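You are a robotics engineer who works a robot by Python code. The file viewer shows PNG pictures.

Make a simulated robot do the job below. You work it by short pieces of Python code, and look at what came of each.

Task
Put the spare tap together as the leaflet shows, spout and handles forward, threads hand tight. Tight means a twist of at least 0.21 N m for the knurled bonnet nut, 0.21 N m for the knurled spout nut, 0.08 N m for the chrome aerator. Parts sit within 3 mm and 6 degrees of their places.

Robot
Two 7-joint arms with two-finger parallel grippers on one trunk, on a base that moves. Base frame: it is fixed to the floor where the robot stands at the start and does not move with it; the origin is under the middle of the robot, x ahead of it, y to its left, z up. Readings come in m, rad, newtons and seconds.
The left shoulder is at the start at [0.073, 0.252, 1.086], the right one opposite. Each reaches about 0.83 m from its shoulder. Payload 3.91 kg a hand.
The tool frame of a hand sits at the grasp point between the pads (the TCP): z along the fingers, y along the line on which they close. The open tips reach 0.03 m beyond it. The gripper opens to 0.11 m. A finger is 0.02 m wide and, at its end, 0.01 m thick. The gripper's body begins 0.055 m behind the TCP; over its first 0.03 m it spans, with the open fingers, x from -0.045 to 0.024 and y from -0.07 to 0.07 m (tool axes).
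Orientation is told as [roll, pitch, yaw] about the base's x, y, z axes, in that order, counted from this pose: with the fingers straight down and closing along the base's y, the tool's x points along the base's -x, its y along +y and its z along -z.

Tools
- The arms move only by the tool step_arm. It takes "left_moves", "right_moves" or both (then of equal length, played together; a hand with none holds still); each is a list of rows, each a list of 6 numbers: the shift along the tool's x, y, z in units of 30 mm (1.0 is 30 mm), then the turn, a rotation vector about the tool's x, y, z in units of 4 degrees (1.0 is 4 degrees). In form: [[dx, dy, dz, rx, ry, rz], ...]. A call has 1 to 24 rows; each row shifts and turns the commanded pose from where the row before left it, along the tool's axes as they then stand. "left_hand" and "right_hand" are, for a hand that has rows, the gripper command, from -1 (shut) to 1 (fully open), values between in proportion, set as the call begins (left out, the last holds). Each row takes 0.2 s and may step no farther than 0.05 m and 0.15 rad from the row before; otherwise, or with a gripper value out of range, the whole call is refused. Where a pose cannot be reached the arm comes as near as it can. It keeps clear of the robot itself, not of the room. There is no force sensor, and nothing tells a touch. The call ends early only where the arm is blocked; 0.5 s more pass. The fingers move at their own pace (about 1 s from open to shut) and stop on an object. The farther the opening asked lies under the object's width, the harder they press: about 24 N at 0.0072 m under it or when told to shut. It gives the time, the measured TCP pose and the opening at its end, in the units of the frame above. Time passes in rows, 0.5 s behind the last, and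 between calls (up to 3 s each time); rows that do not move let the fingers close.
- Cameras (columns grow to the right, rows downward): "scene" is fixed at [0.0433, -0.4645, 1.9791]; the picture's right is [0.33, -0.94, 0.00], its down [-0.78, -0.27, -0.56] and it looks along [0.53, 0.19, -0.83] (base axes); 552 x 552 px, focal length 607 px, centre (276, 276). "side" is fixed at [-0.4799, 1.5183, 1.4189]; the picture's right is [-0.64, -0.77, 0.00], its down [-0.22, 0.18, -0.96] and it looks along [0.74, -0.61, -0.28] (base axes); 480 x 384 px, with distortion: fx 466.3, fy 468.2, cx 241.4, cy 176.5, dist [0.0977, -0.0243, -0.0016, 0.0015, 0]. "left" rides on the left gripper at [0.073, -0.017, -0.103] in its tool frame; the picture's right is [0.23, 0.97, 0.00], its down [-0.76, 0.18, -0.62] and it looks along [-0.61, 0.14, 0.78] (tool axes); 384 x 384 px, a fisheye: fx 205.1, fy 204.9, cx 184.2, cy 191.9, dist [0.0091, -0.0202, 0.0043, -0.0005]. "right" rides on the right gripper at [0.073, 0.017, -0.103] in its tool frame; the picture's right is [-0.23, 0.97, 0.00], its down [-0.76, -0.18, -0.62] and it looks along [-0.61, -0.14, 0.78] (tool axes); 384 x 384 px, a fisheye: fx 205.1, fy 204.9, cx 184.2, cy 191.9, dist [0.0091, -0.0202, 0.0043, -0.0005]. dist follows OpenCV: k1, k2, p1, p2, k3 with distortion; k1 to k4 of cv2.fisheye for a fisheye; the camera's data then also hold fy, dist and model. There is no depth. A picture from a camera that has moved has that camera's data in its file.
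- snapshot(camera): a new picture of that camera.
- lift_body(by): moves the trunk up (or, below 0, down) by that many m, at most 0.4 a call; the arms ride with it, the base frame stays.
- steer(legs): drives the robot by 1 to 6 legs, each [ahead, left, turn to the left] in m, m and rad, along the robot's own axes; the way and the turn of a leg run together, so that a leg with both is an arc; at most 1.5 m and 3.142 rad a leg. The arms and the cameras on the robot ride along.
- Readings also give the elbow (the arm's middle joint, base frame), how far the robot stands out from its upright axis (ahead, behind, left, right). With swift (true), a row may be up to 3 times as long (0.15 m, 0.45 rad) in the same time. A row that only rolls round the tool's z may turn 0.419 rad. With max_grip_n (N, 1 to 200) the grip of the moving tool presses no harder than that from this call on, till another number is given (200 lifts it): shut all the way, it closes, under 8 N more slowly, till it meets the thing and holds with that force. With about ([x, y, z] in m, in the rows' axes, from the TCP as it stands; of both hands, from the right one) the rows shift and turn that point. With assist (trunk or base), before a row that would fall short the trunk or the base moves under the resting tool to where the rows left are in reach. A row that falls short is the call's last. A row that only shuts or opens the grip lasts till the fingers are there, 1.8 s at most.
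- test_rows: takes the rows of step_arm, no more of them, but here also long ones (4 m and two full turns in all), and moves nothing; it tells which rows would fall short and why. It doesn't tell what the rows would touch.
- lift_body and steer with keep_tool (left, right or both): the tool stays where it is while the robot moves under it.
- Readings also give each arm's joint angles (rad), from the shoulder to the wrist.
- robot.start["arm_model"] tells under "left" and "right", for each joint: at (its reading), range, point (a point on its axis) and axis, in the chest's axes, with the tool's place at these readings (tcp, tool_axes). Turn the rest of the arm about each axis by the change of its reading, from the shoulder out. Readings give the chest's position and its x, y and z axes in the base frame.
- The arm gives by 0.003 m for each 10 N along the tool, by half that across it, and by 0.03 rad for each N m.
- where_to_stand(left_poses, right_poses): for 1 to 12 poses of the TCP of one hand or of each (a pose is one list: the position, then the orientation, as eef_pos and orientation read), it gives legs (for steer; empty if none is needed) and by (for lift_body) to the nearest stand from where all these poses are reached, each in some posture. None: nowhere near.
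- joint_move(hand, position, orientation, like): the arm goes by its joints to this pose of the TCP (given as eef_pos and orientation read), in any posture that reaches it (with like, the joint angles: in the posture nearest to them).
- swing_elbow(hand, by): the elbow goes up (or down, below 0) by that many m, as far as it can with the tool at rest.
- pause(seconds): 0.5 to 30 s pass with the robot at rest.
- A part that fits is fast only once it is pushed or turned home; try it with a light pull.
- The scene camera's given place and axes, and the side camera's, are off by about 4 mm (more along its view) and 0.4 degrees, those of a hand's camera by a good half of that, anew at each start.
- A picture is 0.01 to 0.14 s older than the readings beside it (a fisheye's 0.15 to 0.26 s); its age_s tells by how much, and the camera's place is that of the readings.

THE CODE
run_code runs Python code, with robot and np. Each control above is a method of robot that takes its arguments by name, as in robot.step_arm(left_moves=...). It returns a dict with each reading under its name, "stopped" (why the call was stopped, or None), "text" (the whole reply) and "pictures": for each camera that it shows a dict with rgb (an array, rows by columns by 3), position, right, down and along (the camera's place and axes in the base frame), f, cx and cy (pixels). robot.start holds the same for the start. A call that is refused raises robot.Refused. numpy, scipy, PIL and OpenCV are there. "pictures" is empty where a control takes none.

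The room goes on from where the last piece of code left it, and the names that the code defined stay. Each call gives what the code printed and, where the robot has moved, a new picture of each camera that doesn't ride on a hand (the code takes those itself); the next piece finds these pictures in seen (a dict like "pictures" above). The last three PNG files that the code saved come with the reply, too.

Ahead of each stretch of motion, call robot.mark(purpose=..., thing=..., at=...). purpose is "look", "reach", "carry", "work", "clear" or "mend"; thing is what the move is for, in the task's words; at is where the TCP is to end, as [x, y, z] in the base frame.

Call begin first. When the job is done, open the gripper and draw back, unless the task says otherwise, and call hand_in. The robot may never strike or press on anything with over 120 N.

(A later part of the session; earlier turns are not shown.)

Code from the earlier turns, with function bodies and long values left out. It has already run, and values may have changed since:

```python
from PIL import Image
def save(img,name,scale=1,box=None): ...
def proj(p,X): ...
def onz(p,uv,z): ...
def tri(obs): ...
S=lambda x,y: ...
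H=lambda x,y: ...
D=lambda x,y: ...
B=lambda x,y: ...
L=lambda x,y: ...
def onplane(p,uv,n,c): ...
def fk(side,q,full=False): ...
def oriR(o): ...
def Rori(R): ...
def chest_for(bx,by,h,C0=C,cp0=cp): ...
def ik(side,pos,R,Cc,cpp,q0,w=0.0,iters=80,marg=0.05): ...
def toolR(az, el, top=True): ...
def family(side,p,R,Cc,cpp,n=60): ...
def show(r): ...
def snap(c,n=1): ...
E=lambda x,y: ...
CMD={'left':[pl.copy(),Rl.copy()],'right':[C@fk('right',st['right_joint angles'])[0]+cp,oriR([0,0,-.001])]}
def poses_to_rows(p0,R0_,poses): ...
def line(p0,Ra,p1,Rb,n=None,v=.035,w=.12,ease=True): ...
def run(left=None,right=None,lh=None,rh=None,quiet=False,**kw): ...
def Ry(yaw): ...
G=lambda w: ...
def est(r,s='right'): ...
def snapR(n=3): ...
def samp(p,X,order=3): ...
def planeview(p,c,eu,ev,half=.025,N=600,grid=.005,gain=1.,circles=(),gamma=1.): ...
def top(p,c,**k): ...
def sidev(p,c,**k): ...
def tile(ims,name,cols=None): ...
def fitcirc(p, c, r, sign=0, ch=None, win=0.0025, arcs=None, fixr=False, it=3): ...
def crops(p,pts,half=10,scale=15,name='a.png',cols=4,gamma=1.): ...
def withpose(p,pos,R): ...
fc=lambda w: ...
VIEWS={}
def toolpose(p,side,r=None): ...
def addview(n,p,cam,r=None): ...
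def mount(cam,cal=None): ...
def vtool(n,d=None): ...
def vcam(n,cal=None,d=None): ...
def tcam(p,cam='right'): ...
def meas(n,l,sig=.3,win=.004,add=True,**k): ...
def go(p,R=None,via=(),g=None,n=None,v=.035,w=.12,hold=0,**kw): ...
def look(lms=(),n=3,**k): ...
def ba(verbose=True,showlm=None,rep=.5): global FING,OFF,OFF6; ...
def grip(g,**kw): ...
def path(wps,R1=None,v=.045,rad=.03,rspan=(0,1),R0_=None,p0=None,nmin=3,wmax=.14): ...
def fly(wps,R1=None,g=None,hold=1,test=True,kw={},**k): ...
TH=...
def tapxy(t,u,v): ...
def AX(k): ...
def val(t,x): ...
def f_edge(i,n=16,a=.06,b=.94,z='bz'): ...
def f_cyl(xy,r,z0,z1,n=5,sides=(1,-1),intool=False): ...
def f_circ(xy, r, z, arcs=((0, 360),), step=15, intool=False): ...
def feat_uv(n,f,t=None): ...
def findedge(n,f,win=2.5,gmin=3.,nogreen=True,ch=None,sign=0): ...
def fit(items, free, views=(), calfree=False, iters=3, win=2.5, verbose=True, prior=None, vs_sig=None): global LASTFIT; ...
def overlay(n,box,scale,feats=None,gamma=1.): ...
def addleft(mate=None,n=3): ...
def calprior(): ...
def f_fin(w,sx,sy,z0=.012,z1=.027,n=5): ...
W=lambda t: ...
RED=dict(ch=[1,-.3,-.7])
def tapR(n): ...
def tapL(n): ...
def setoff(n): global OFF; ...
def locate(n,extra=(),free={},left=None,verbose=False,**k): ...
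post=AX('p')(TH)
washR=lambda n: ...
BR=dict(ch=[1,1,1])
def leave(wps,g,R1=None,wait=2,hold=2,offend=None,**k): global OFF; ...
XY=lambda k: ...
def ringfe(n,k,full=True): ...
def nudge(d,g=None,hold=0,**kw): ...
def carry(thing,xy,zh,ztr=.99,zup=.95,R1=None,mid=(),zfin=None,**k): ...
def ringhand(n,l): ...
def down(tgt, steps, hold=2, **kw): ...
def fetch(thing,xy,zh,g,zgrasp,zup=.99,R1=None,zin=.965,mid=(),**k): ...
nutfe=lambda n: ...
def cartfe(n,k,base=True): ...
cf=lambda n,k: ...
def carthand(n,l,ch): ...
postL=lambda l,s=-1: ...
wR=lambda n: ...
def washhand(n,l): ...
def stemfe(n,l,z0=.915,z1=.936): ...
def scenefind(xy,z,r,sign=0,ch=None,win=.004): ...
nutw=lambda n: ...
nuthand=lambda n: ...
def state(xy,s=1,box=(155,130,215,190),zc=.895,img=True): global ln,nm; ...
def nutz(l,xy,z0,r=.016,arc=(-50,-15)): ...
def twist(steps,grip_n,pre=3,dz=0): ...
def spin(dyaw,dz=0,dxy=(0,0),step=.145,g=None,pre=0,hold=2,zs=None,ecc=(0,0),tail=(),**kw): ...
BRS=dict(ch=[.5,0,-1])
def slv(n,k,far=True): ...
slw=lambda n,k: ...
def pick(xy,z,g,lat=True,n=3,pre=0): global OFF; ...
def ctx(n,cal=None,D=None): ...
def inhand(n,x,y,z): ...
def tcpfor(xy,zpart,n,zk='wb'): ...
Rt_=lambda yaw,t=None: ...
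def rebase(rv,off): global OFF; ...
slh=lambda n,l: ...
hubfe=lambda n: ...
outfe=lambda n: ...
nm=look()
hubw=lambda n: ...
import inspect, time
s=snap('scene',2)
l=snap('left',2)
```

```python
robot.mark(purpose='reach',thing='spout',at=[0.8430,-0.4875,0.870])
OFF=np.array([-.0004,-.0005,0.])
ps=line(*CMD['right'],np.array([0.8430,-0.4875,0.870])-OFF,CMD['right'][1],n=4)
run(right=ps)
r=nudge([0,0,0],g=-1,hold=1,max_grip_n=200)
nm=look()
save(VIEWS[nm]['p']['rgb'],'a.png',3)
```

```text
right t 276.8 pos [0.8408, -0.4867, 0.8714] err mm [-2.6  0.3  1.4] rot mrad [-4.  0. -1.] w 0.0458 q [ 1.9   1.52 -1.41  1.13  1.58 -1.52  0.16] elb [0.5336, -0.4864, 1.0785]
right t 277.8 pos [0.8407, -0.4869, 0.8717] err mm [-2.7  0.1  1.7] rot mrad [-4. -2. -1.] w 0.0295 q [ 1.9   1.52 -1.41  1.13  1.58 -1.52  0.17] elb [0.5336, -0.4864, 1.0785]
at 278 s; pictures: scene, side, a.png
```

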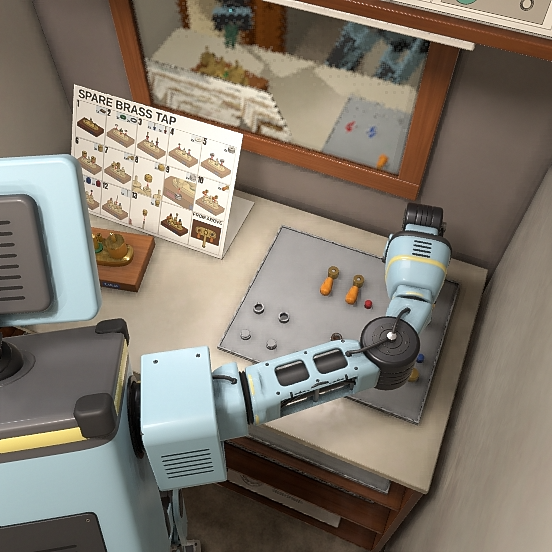

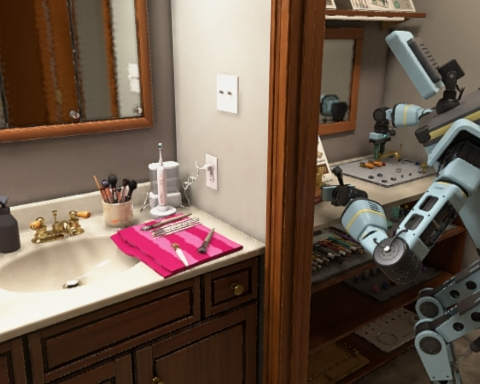

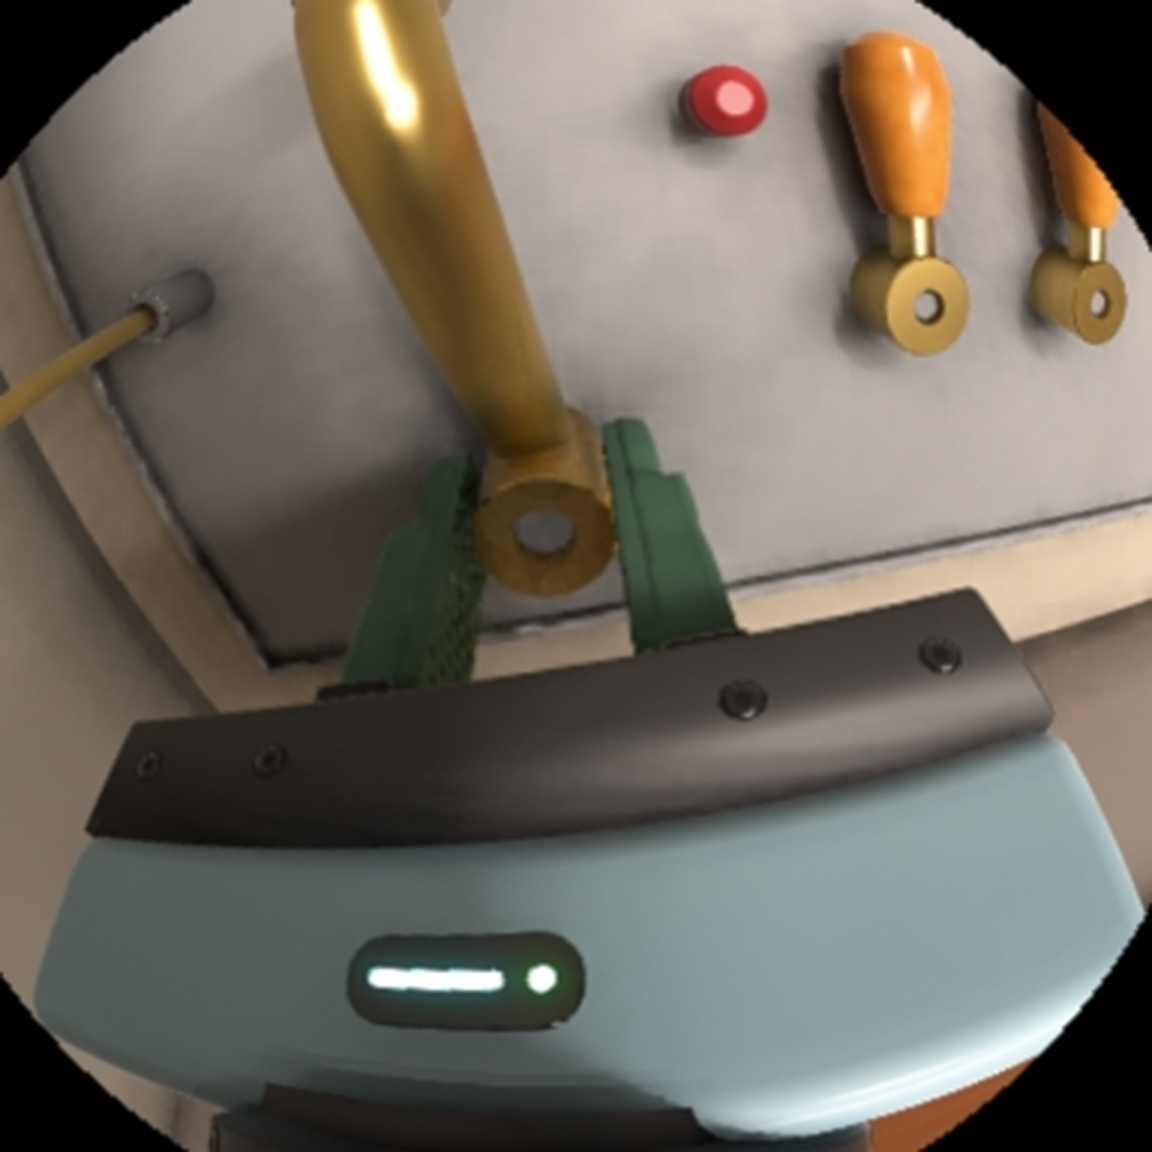

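```python
print(W, BRS, BR)
nG=nm
TH.update(wx=-.002,wy=0,wr=.0148,wi=.0073,wt=.0037,wb=.0037+.0405)
hubhand=lambda n:[(n,f_circ(W,'wr','wt',[(-60,60),(120,240)],intool=True),.2,{}),(n,f_circ(W,'wi','wt',[(-75,75)],intool=True),.2,{})]
fit(hubhand(nm),dict(wx=.004,wy=.002,wt=.0007,wr=.0003,wi=.0003),[],win=4)
fit(hubhand(nm),dict(wx=.004,wy=.002,wt=.0007,wr=.0003,wi=.0003),[])
print(inhand(nm,TH['wx'],TH['wy'],TH['wt']), VIEWS['R76']['tp'],VIEWS['R76']['d'],VIEWS['R76']['p']['cmd'][0])
overlay(nm,(140,120,220,210),10).save('a.png')
```

```text
<function <lambda> at 0x7fa5930da3e0> {'ch': [0.5, 0, -1]} {'ch': [1, 1, 1]}
 R77:16/0.20 R77:11/0.24
{'wx': '-1.6±0.4', 'wy': '-0.3±0.1', 'wt': '3.6±0.7', 'wr': '14.9±0.1', 'wi': '7.5±0.1'}
 R77:16/0.20 R77:11/0.22
{'wx': '-1.6±0.4', 'wy': '-0.3±0.1', 'wt': '3.5±0.7', 'wr': '14.9±0.1', 'wi': '7.5±0.1'}
[ 0.8427 -0.4875  0.8672] [ 0.8408 -0.4876  0.9121] [0. 0. 0. 0. 0. 0.] [ 0.8422 -0.4869  0.912 ]
at 278 s; pictures: a.png
```

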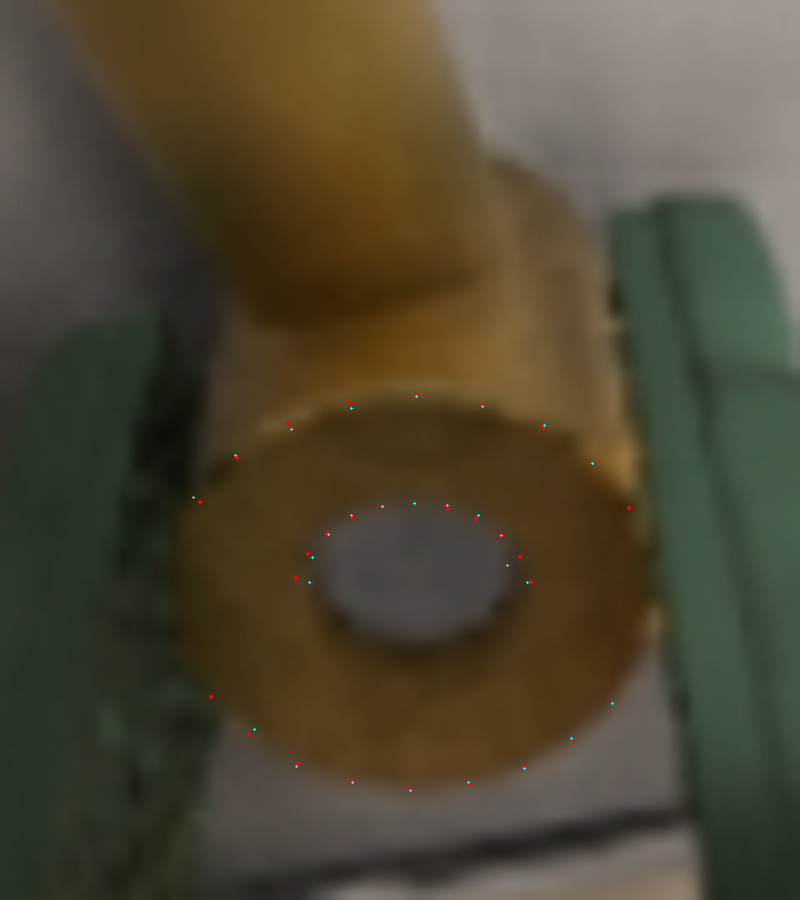

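```python
TH['wb']=TH['wt']+.0405
setoff(nG);print(OFF)
Rp=Ry(0.152)
tgt=np.r_[post,0.934]-Rp@[TH['wx'],TH['wy'],TH['wb']];print(tgt)
OFFT=np.array([-.0012,-.0003,.0008])
r=carry('spout',tgt[:2],tgt[2],ztr=1.012,zup=.975,R1=Rp,mid=[[0.715,-0.17,1.012]],zfin=0.8747+TH['wb'],hold=3,rspan=(.12,.9))
nm=look();ln=addleft(nm)
save(VIEWS[nm]['p']['rgb'],'a.png',3);save(VIEWS[ln]['p']['rgb'],'b.png',3)
```

```text
[-0.0023 -0.0001  0.0007]
[0.6855 0.1917 0.978 ]
right t 282.7 pos [0.6866, 0.1926, 0.9755] err mm [-0.1  0.6 -1.7] rot mrad [-1. -5. -3.] w 0.0295 q [ 2.2   0.26 -1.47  1.3   1.62 -1.71  1.4 ] elb [0.6471, -0.1099, 1.1202]
at 283 s; pictures: scene, side, a.png, b.png
```

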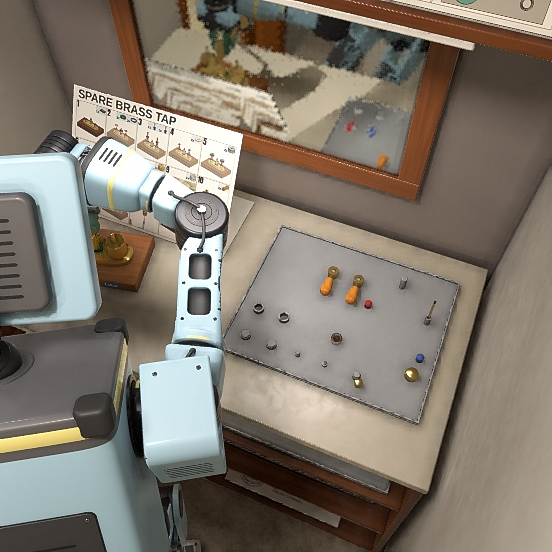

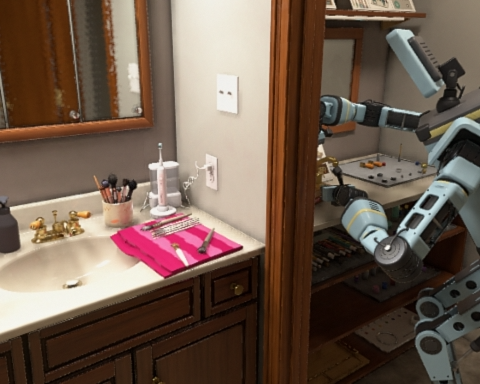

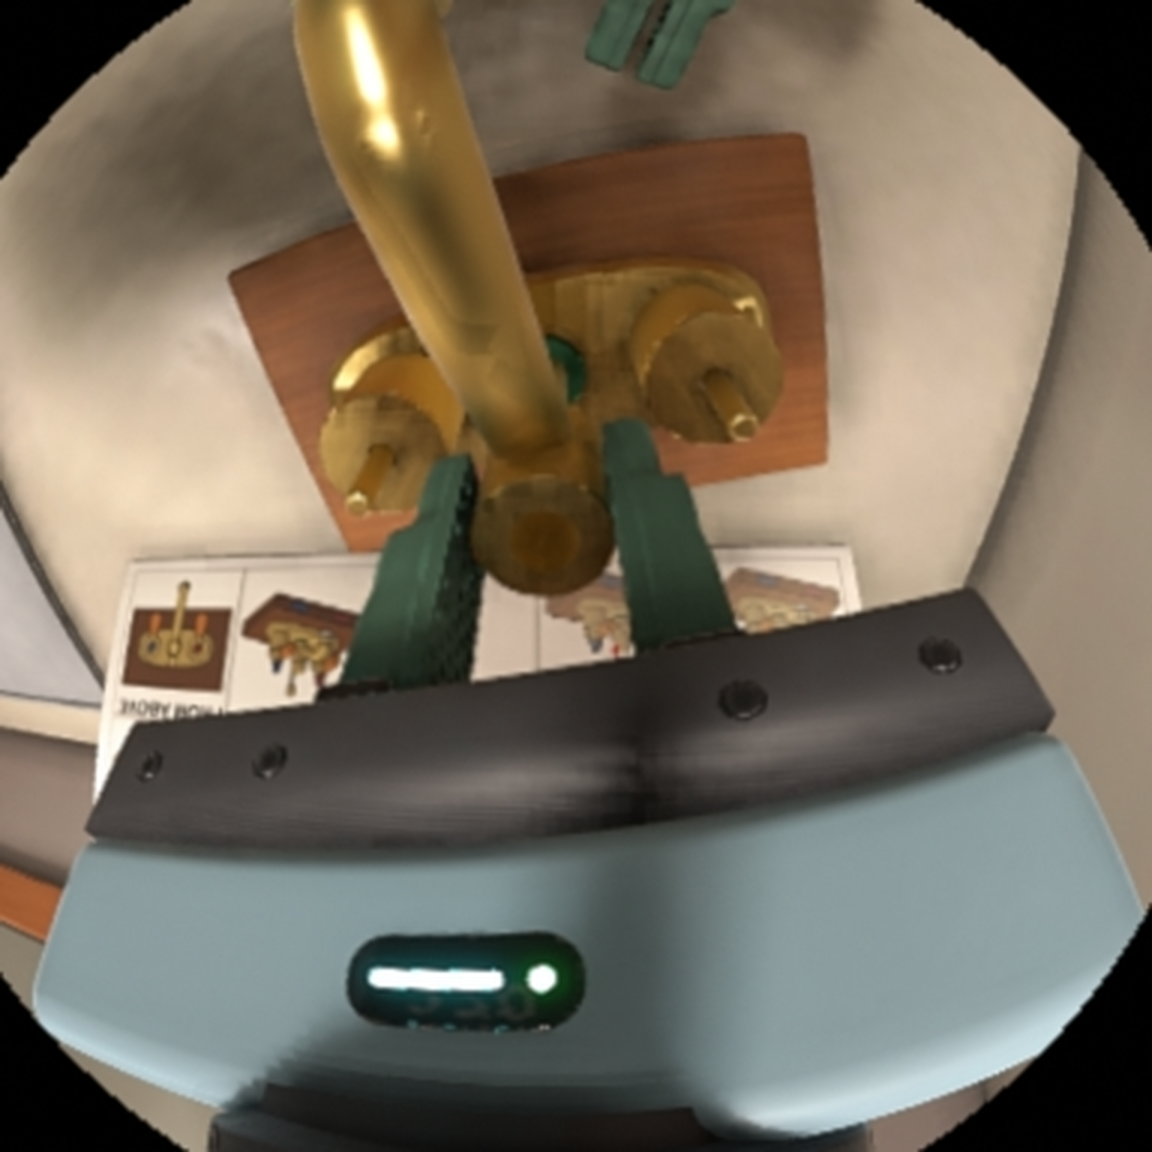

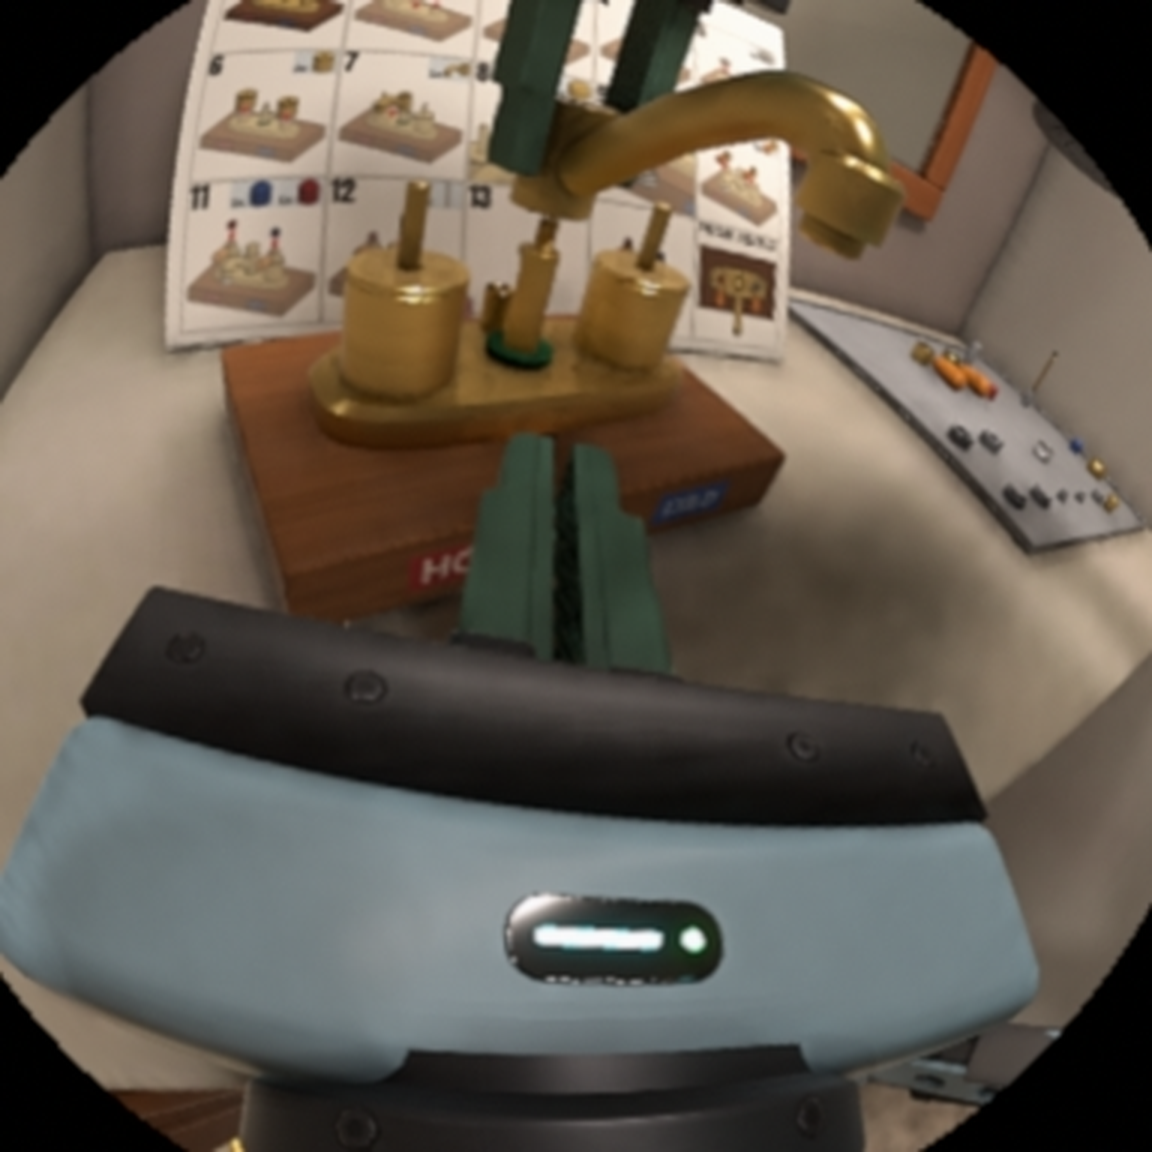

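```python
def vis_edges(n):
    return [(n,f_edge(0,a=.03,b=.2,n=5),.3,RED),(n,f_edge(0,a=.52,b=.96,n=9),.3,RED),(n,f_edge(1),.3,RED),(n,f_edge(2,a=.03,b=.22,n=6),.3,RED),(n,f_edge(3,a=.04,b=.8,n=14),.3,RED)]
hubo=lambda n:[(n,f_circ(W,'wr','wt',[(120,240)],intool=True),.2,{})]
old=(TH['wx'],TH['wy'])
fit(vis_edges(nm)+tapL(ln)+postL(ln,1)+postL(ln,-1)+hubo(nm),dict(wx=.0005,wy=.0005),[nm,ln])
tp,tR=vtool(nm);setoff(nm);print(tp,Rori(tR),OFF)
print('hub bottom',inhand(nm,TH['wx'],TH['wy'],TH['wb']),'post',post)
a=overlay(nm,(60,30,300,210),5);b=sidev(vcam(ln),np.r_[post,.925],half=.03,grid=.005,gamma=.8)
a.save('a.png');b.save('b.png')
A=VIEWS[nG]['p']['rgb'].astype(float);B=VIEWS[nm]['p']['rgb'].astype(float)
save(np.stack([A[...,0]-A[...,2]+60,B[...,0]-B[...,2]+60,B[...,0]-B[...,2]+60],-1).clip(0,255).astype(np.uint8),'c.png',5,(80,0,240,210))
```

```text
R78:5/0.08 R78:9/0.18 R78:16/0.15 R78:6/0.11 R78:14/0.10 L78:6/0.39 L78:5/0.21 L78:10/0.15 L78:4/0.15 L78:9/0.42 L78:5/0.15 L78:5/0.18 R78:8/0.10
{'wx': '-1.7±0.1', 'wy': '-0.2±0.1'}
R78 [-0.1 -0.4  1.4 -0.  -0.2  0.6]
L78 [-0.3  0.1  0.2  0.2  0.2 -0. ]
[0.686  0.1924 0.9764] [-0.0016 -0.004   0.1506] [-0.0007  0.0004 -0.0008]
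hub bottom [0.6879 0.1924 0.9324] post [0.6872 0.1917]
at 283 s; pictures: a.png, b.png, c.png
```

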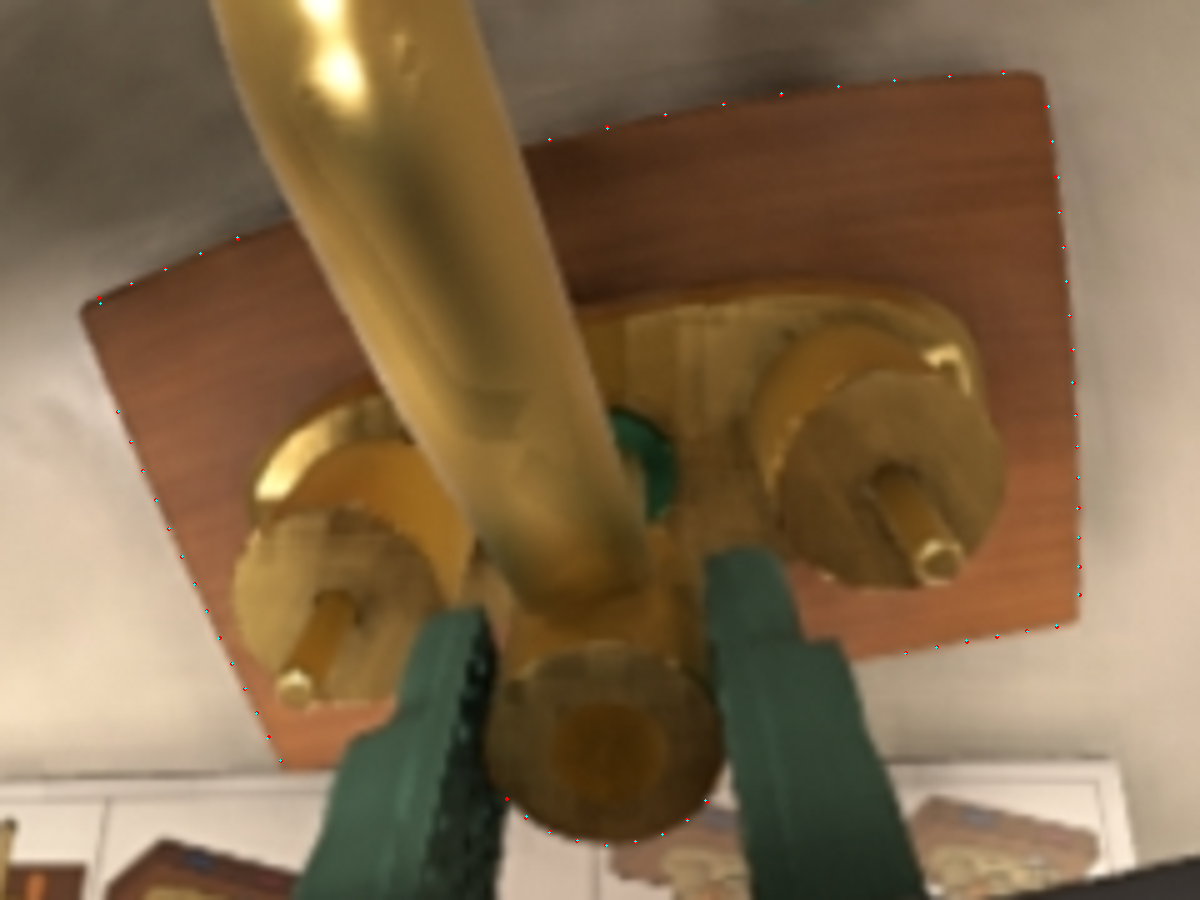

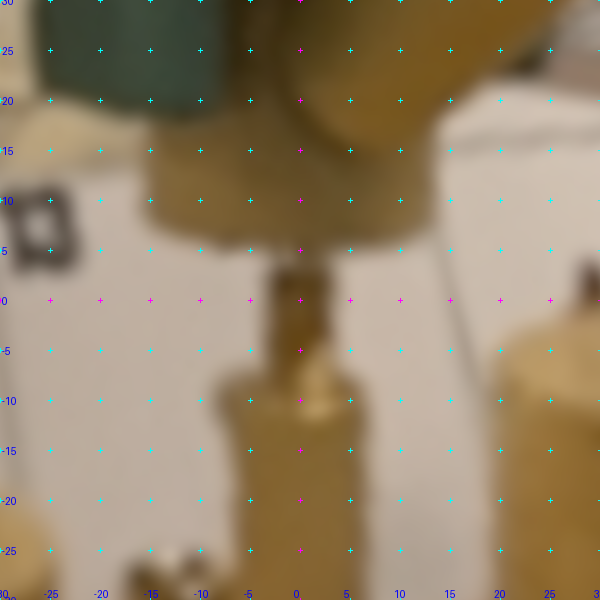

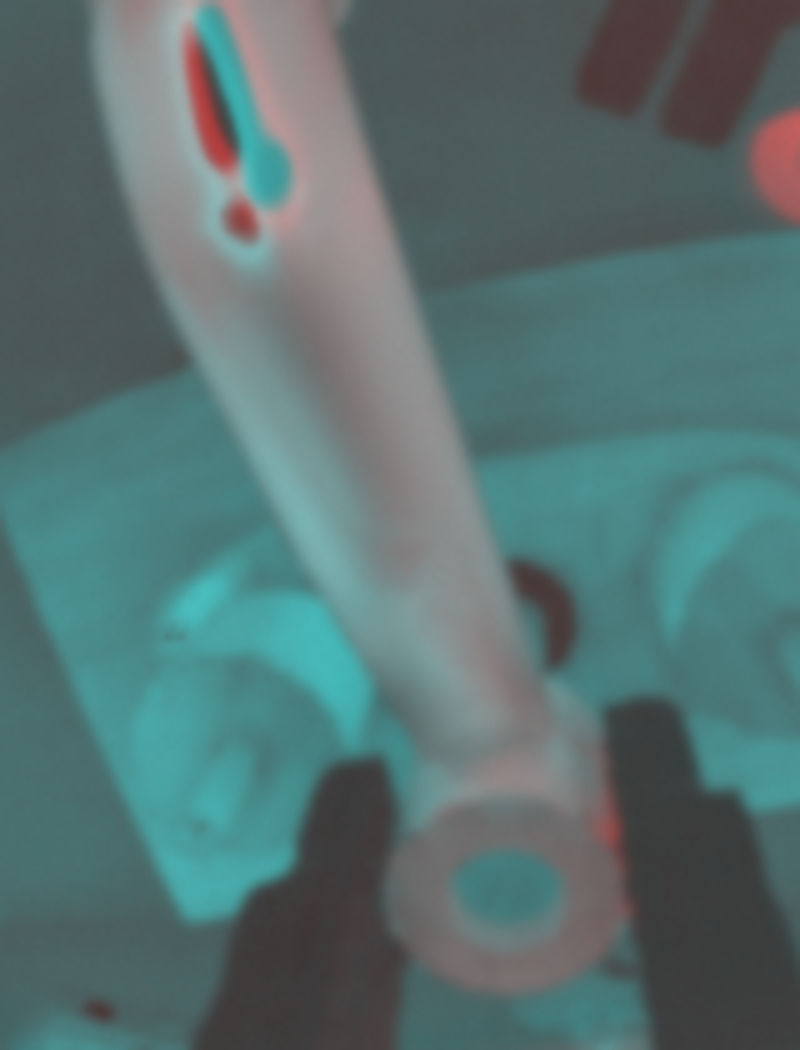

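```python
tg=tcpfor(post,.9125,nm)+[-.0001,-.0001,0];print(tg)
down(tg,[.012,.005,.002,0],hold=2)
nm=look();ln=addleft(nm)
def spoutstate():
    fit(vis_edges(nm)+tapL(ln)+hubo(nm),dict(wx=.0005,wy=.0005),[nm,ln])
    tp,tR=vtool(nm);setoff(nm);print(tp,Rori(tR),'off',OFF)
    print('hub bottom',inhand(nm,TH['wx'],TH['wy'],TH['wb']),'post',post)
spoutstate()
overlay(nm,(40,20,320,220),4).save('a.png');sidev(vcam(ln),np.r_[post,.905],half=.04,grid=.005,gamma=.8).save('b.png')
```

```text
[0.6852 0.1916 0.9565]
right t 284.0 pos [0.6852, 0.1913, 0.9572] err mm [-0.7  0.1 -0.2] rot mrad [-2. -0. -1.] w 0.0295 q [ 2.17  0.26 -1.48  1.32  1.6  -1.69  1.41] elb [0.6514, -0.1145, 1.1113]
 R79:5/0.20 R79:9/0.23 R79:16/0.13 R79:6/0.15 R79:14/0.27 L79:6/0.42 L79:5/0.11 L79:10/0.13 L79:4/0.06 L79:8/0.19 R79:8/0.20
{'wx': '-1.7±0.1', 'wy': '0.1±0.1'}
R79 [-0.2 -0.2  0.7  0.3 -0.   0.5]
L79 [-0.   0.3 -0.1  0.1  0.2  0.1]
[0.6852 0.1912 0.9569] [-0.0015  0.0002  0.1509] off [-0.0007  0.     -0.0004]
hub bottom [0.6869 0.1915 0.9129] post [0.6872 0.1917]
at 284 s; pictures: scene, side, a.png, b.png
```

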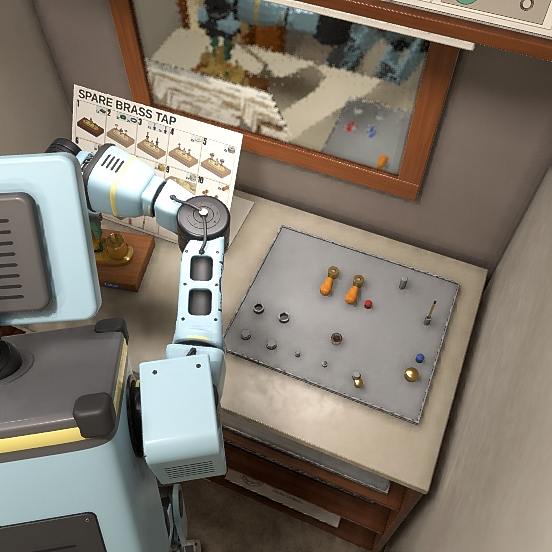

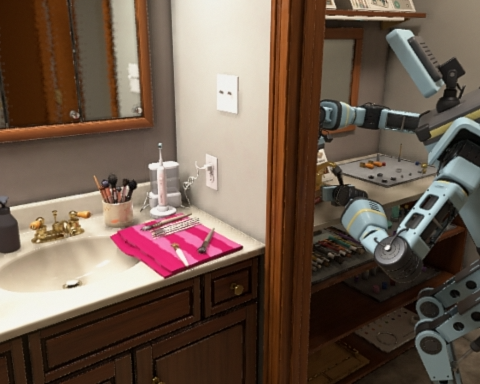

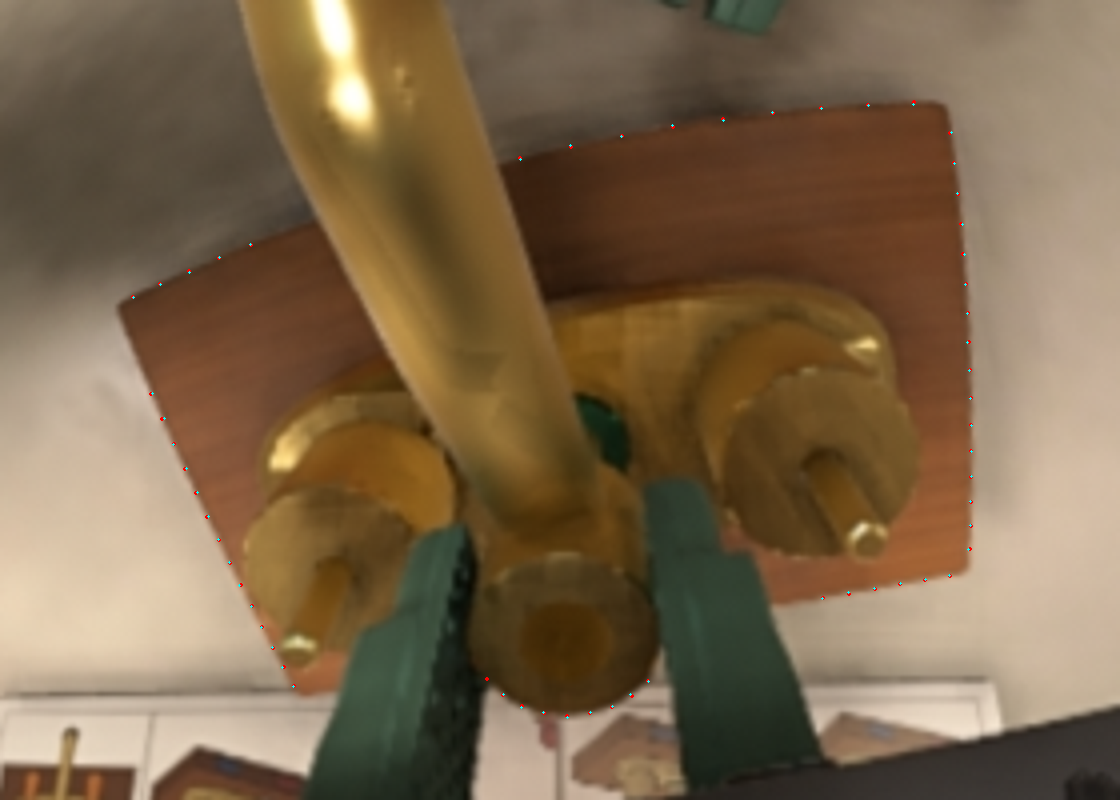

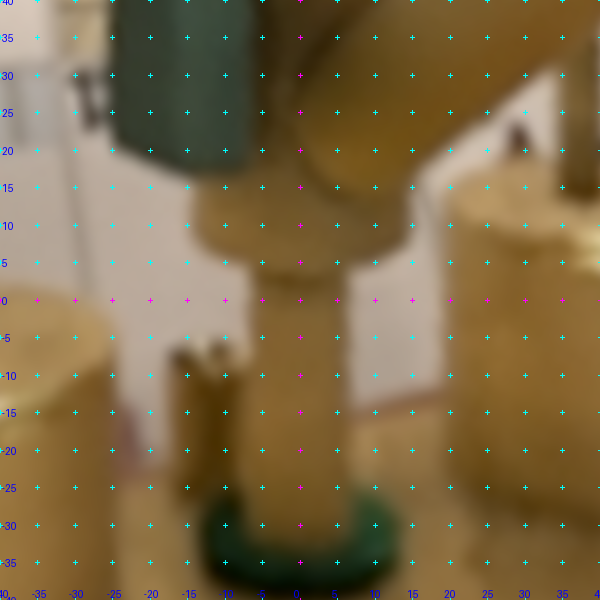

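```python
tg=tcpfor(post,.8747-.0015,nm);print(tg)
down(tg,[.03,.018,.008,.003,0],hold=2)
nm=look();ln=addleft(nm)
spoutstate()
overlay(nm,(20,0,340,230),4).save('a.png');sidev(vcam(ln),np.r_[post,.895],half=.04,grid=.005,gamma=.8).save('b.png');save(VIEWS[ln]['p']['rgb'],'c.png',3)
```

```text
[0.6855 0.1914 0.9172]
right t 285.5 pos [0.6854, 0.1924, 0.9188] err mm [-0.7  1.1  1.1] rot mrad [-2.  3. -4.] w 0.0295 q [ 2.11  0.27 -1.5   1.33  1.56 -1.64  1.41] elb [0.6531, -0.116, 1.0874]
 R80:5/0.17 R80:8/0.19 R80:16/0.16 R80:6/0.36 R80:9/0.20 L80:4/0.25 L80:5/0.19 L80:10/0.23 L80:4/0.04 L80:5/0.35 R80:8/0.20
{'wx': '-1.6±0.1', 'wy': '-0.1±0.1'}
R80 [ 0.2  0.1  0.1 -0.1  0.1  1.3]
L80 [ 0.1  0.  -0.  -0.   0.1  0.3]
[0.6861 0.1914 0.9189] [-0.0014  0.0049  0.1497] off [-0.0001  0.0001  0.0012]
hub bottom [0.6875 0.1915 0.8748] post [0.6872 0.1917]
at 286 s; pictures: scene, side, a.png, b.png, c.png
```

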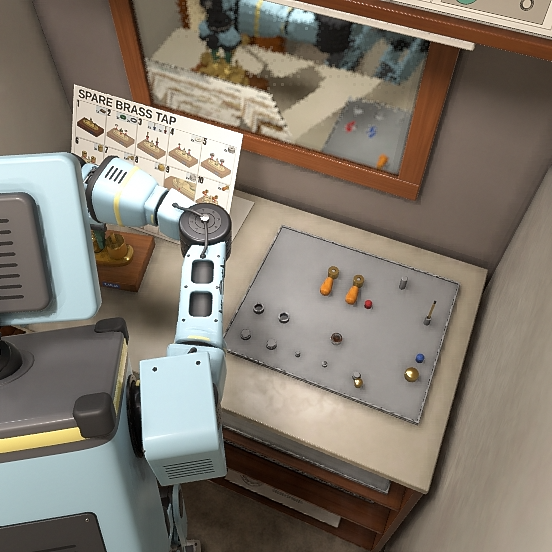

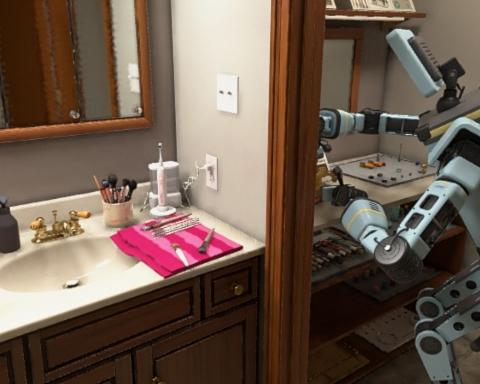

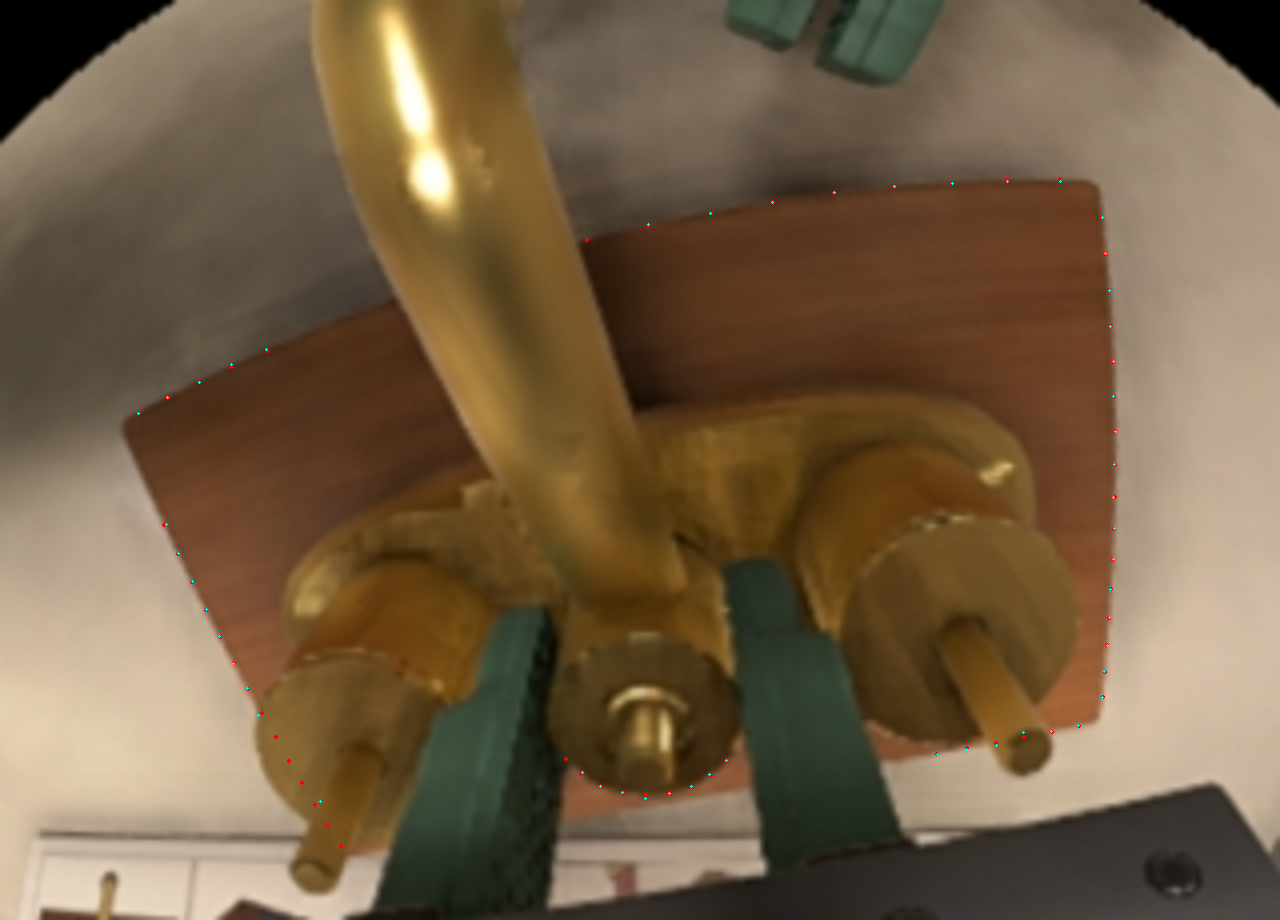

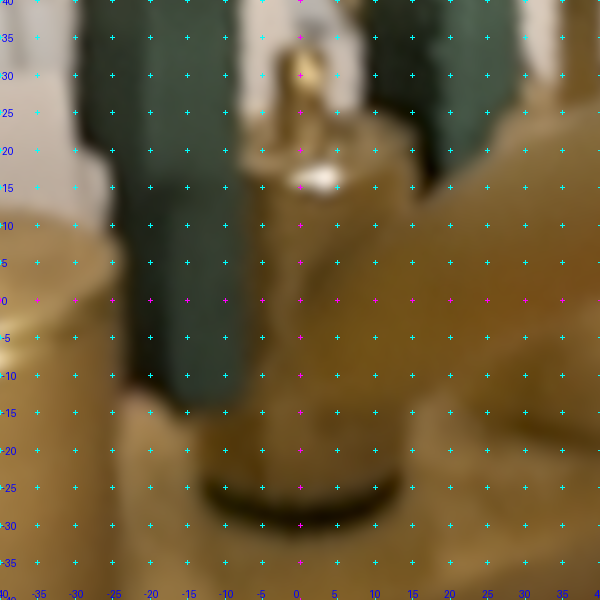

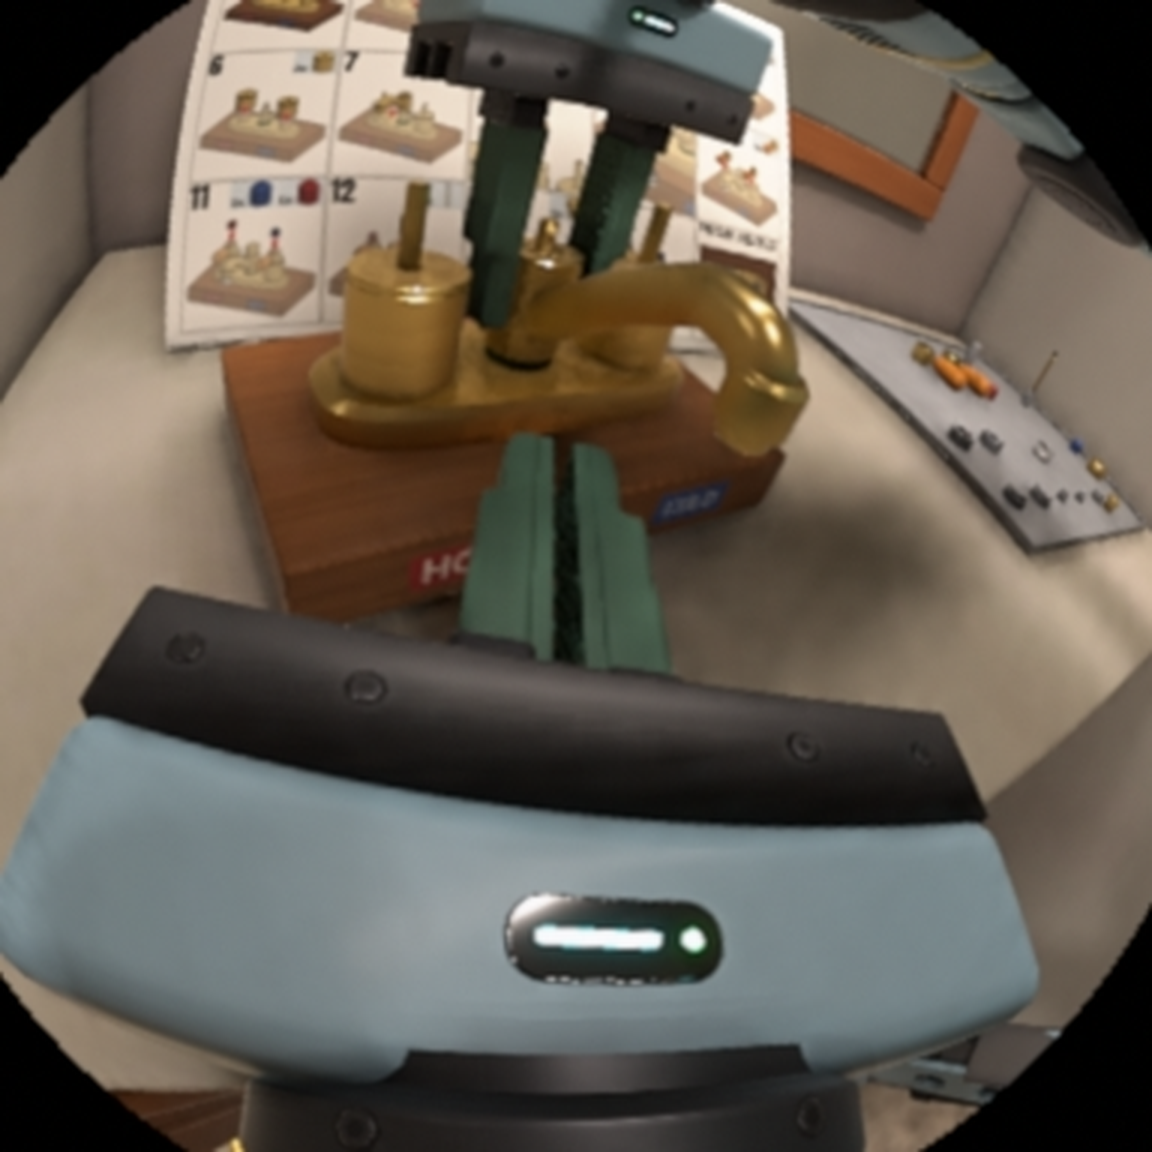

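```python
fw=-np.array([np.cos(.152),np.sin(.152)])
O0=np.array(post)+.109*fw;print(O0)
sidev(vcam(ln),np.r_[O0,.915],half=.03,grid=.005,gamma=.8).save('a.png')
s=snap('scene',3);addview('s80',s,'scene')
top(vcam('s80'),[.66,-.47,.84],half=.13,grid=.02).save('b.png')
tile([top(vcam(v),[.634,-.552,.84],half=.03,grid=.005) for v in ('R31','R37','s80')],'c.png')
```

```text
[0.5794 0.1752]
at 286 s; pictures: a.png, b.png, c.png
```

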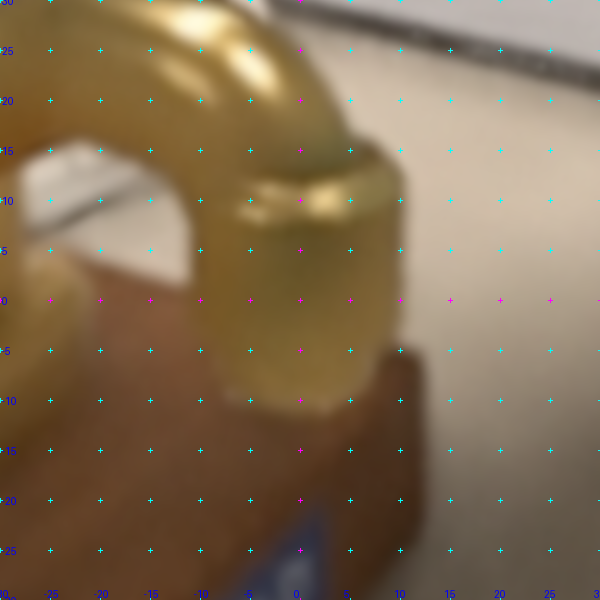

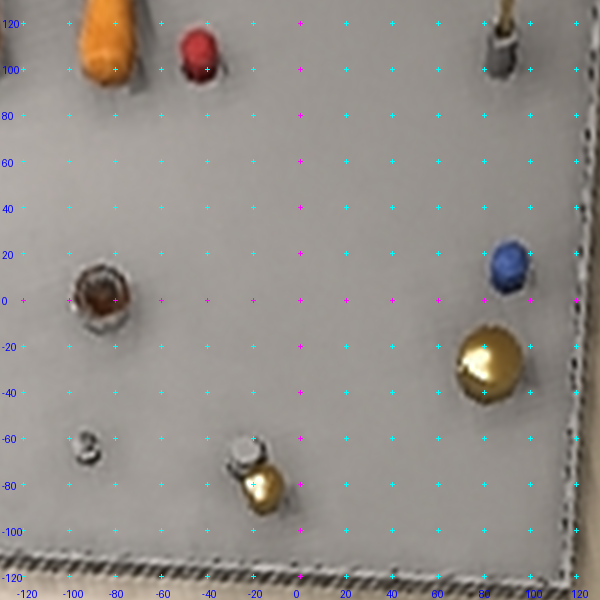

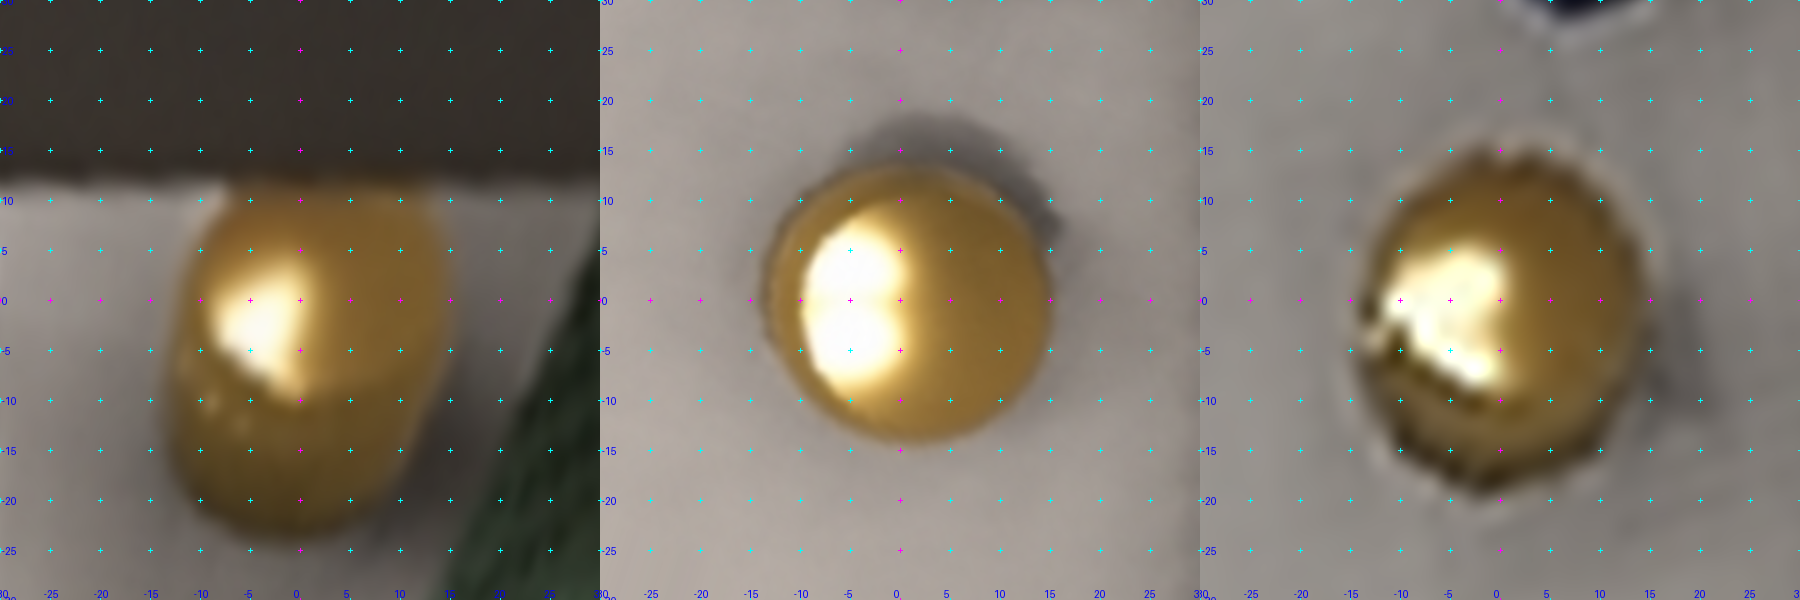

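```python
fw3=np.r_[fw,0]
a=planeview(vcam('L78'),np.r_[inhand('R78',TH['wx'],TH['wy'],TH['wb'])]+fw3*.04+[0,0,.04],fw3,np.array([0,0,1.]),half=.06,N=900,grid=.005,gamma=.8);a.save('a.png')
tile([sidev(vcam(v),[.6338,-.5528,.84],half=.025,grid=.005) for v in ('R31','s80')],'b.png')
for v in VIEWS:
    if v[0]=='R':
        c=vcam(v);u=proj(c,np.array([[.6338,-.5528,.84]]))[0];d=np.array([.6338,-.5528,.84])-c['position']
        if np.hypot(*(u-[184,192]))<205 and 0<u[1]<230 and np.linalg.norm(d)<.3: print(v,np.round(u),np.round(d,3))
```

```text
R31 [181. 215.] [ 0.132 -0.033 -0.137]
R37 [129.  45.] [-0.019 -0.03  -0.14 ]
R38 [122.  50.] [-0.016 -0.03  -0.118]
R39 [122.  51.] [-0.015 -0.03  -0.118]
at 286 s; pictures: a.png, b.png
```

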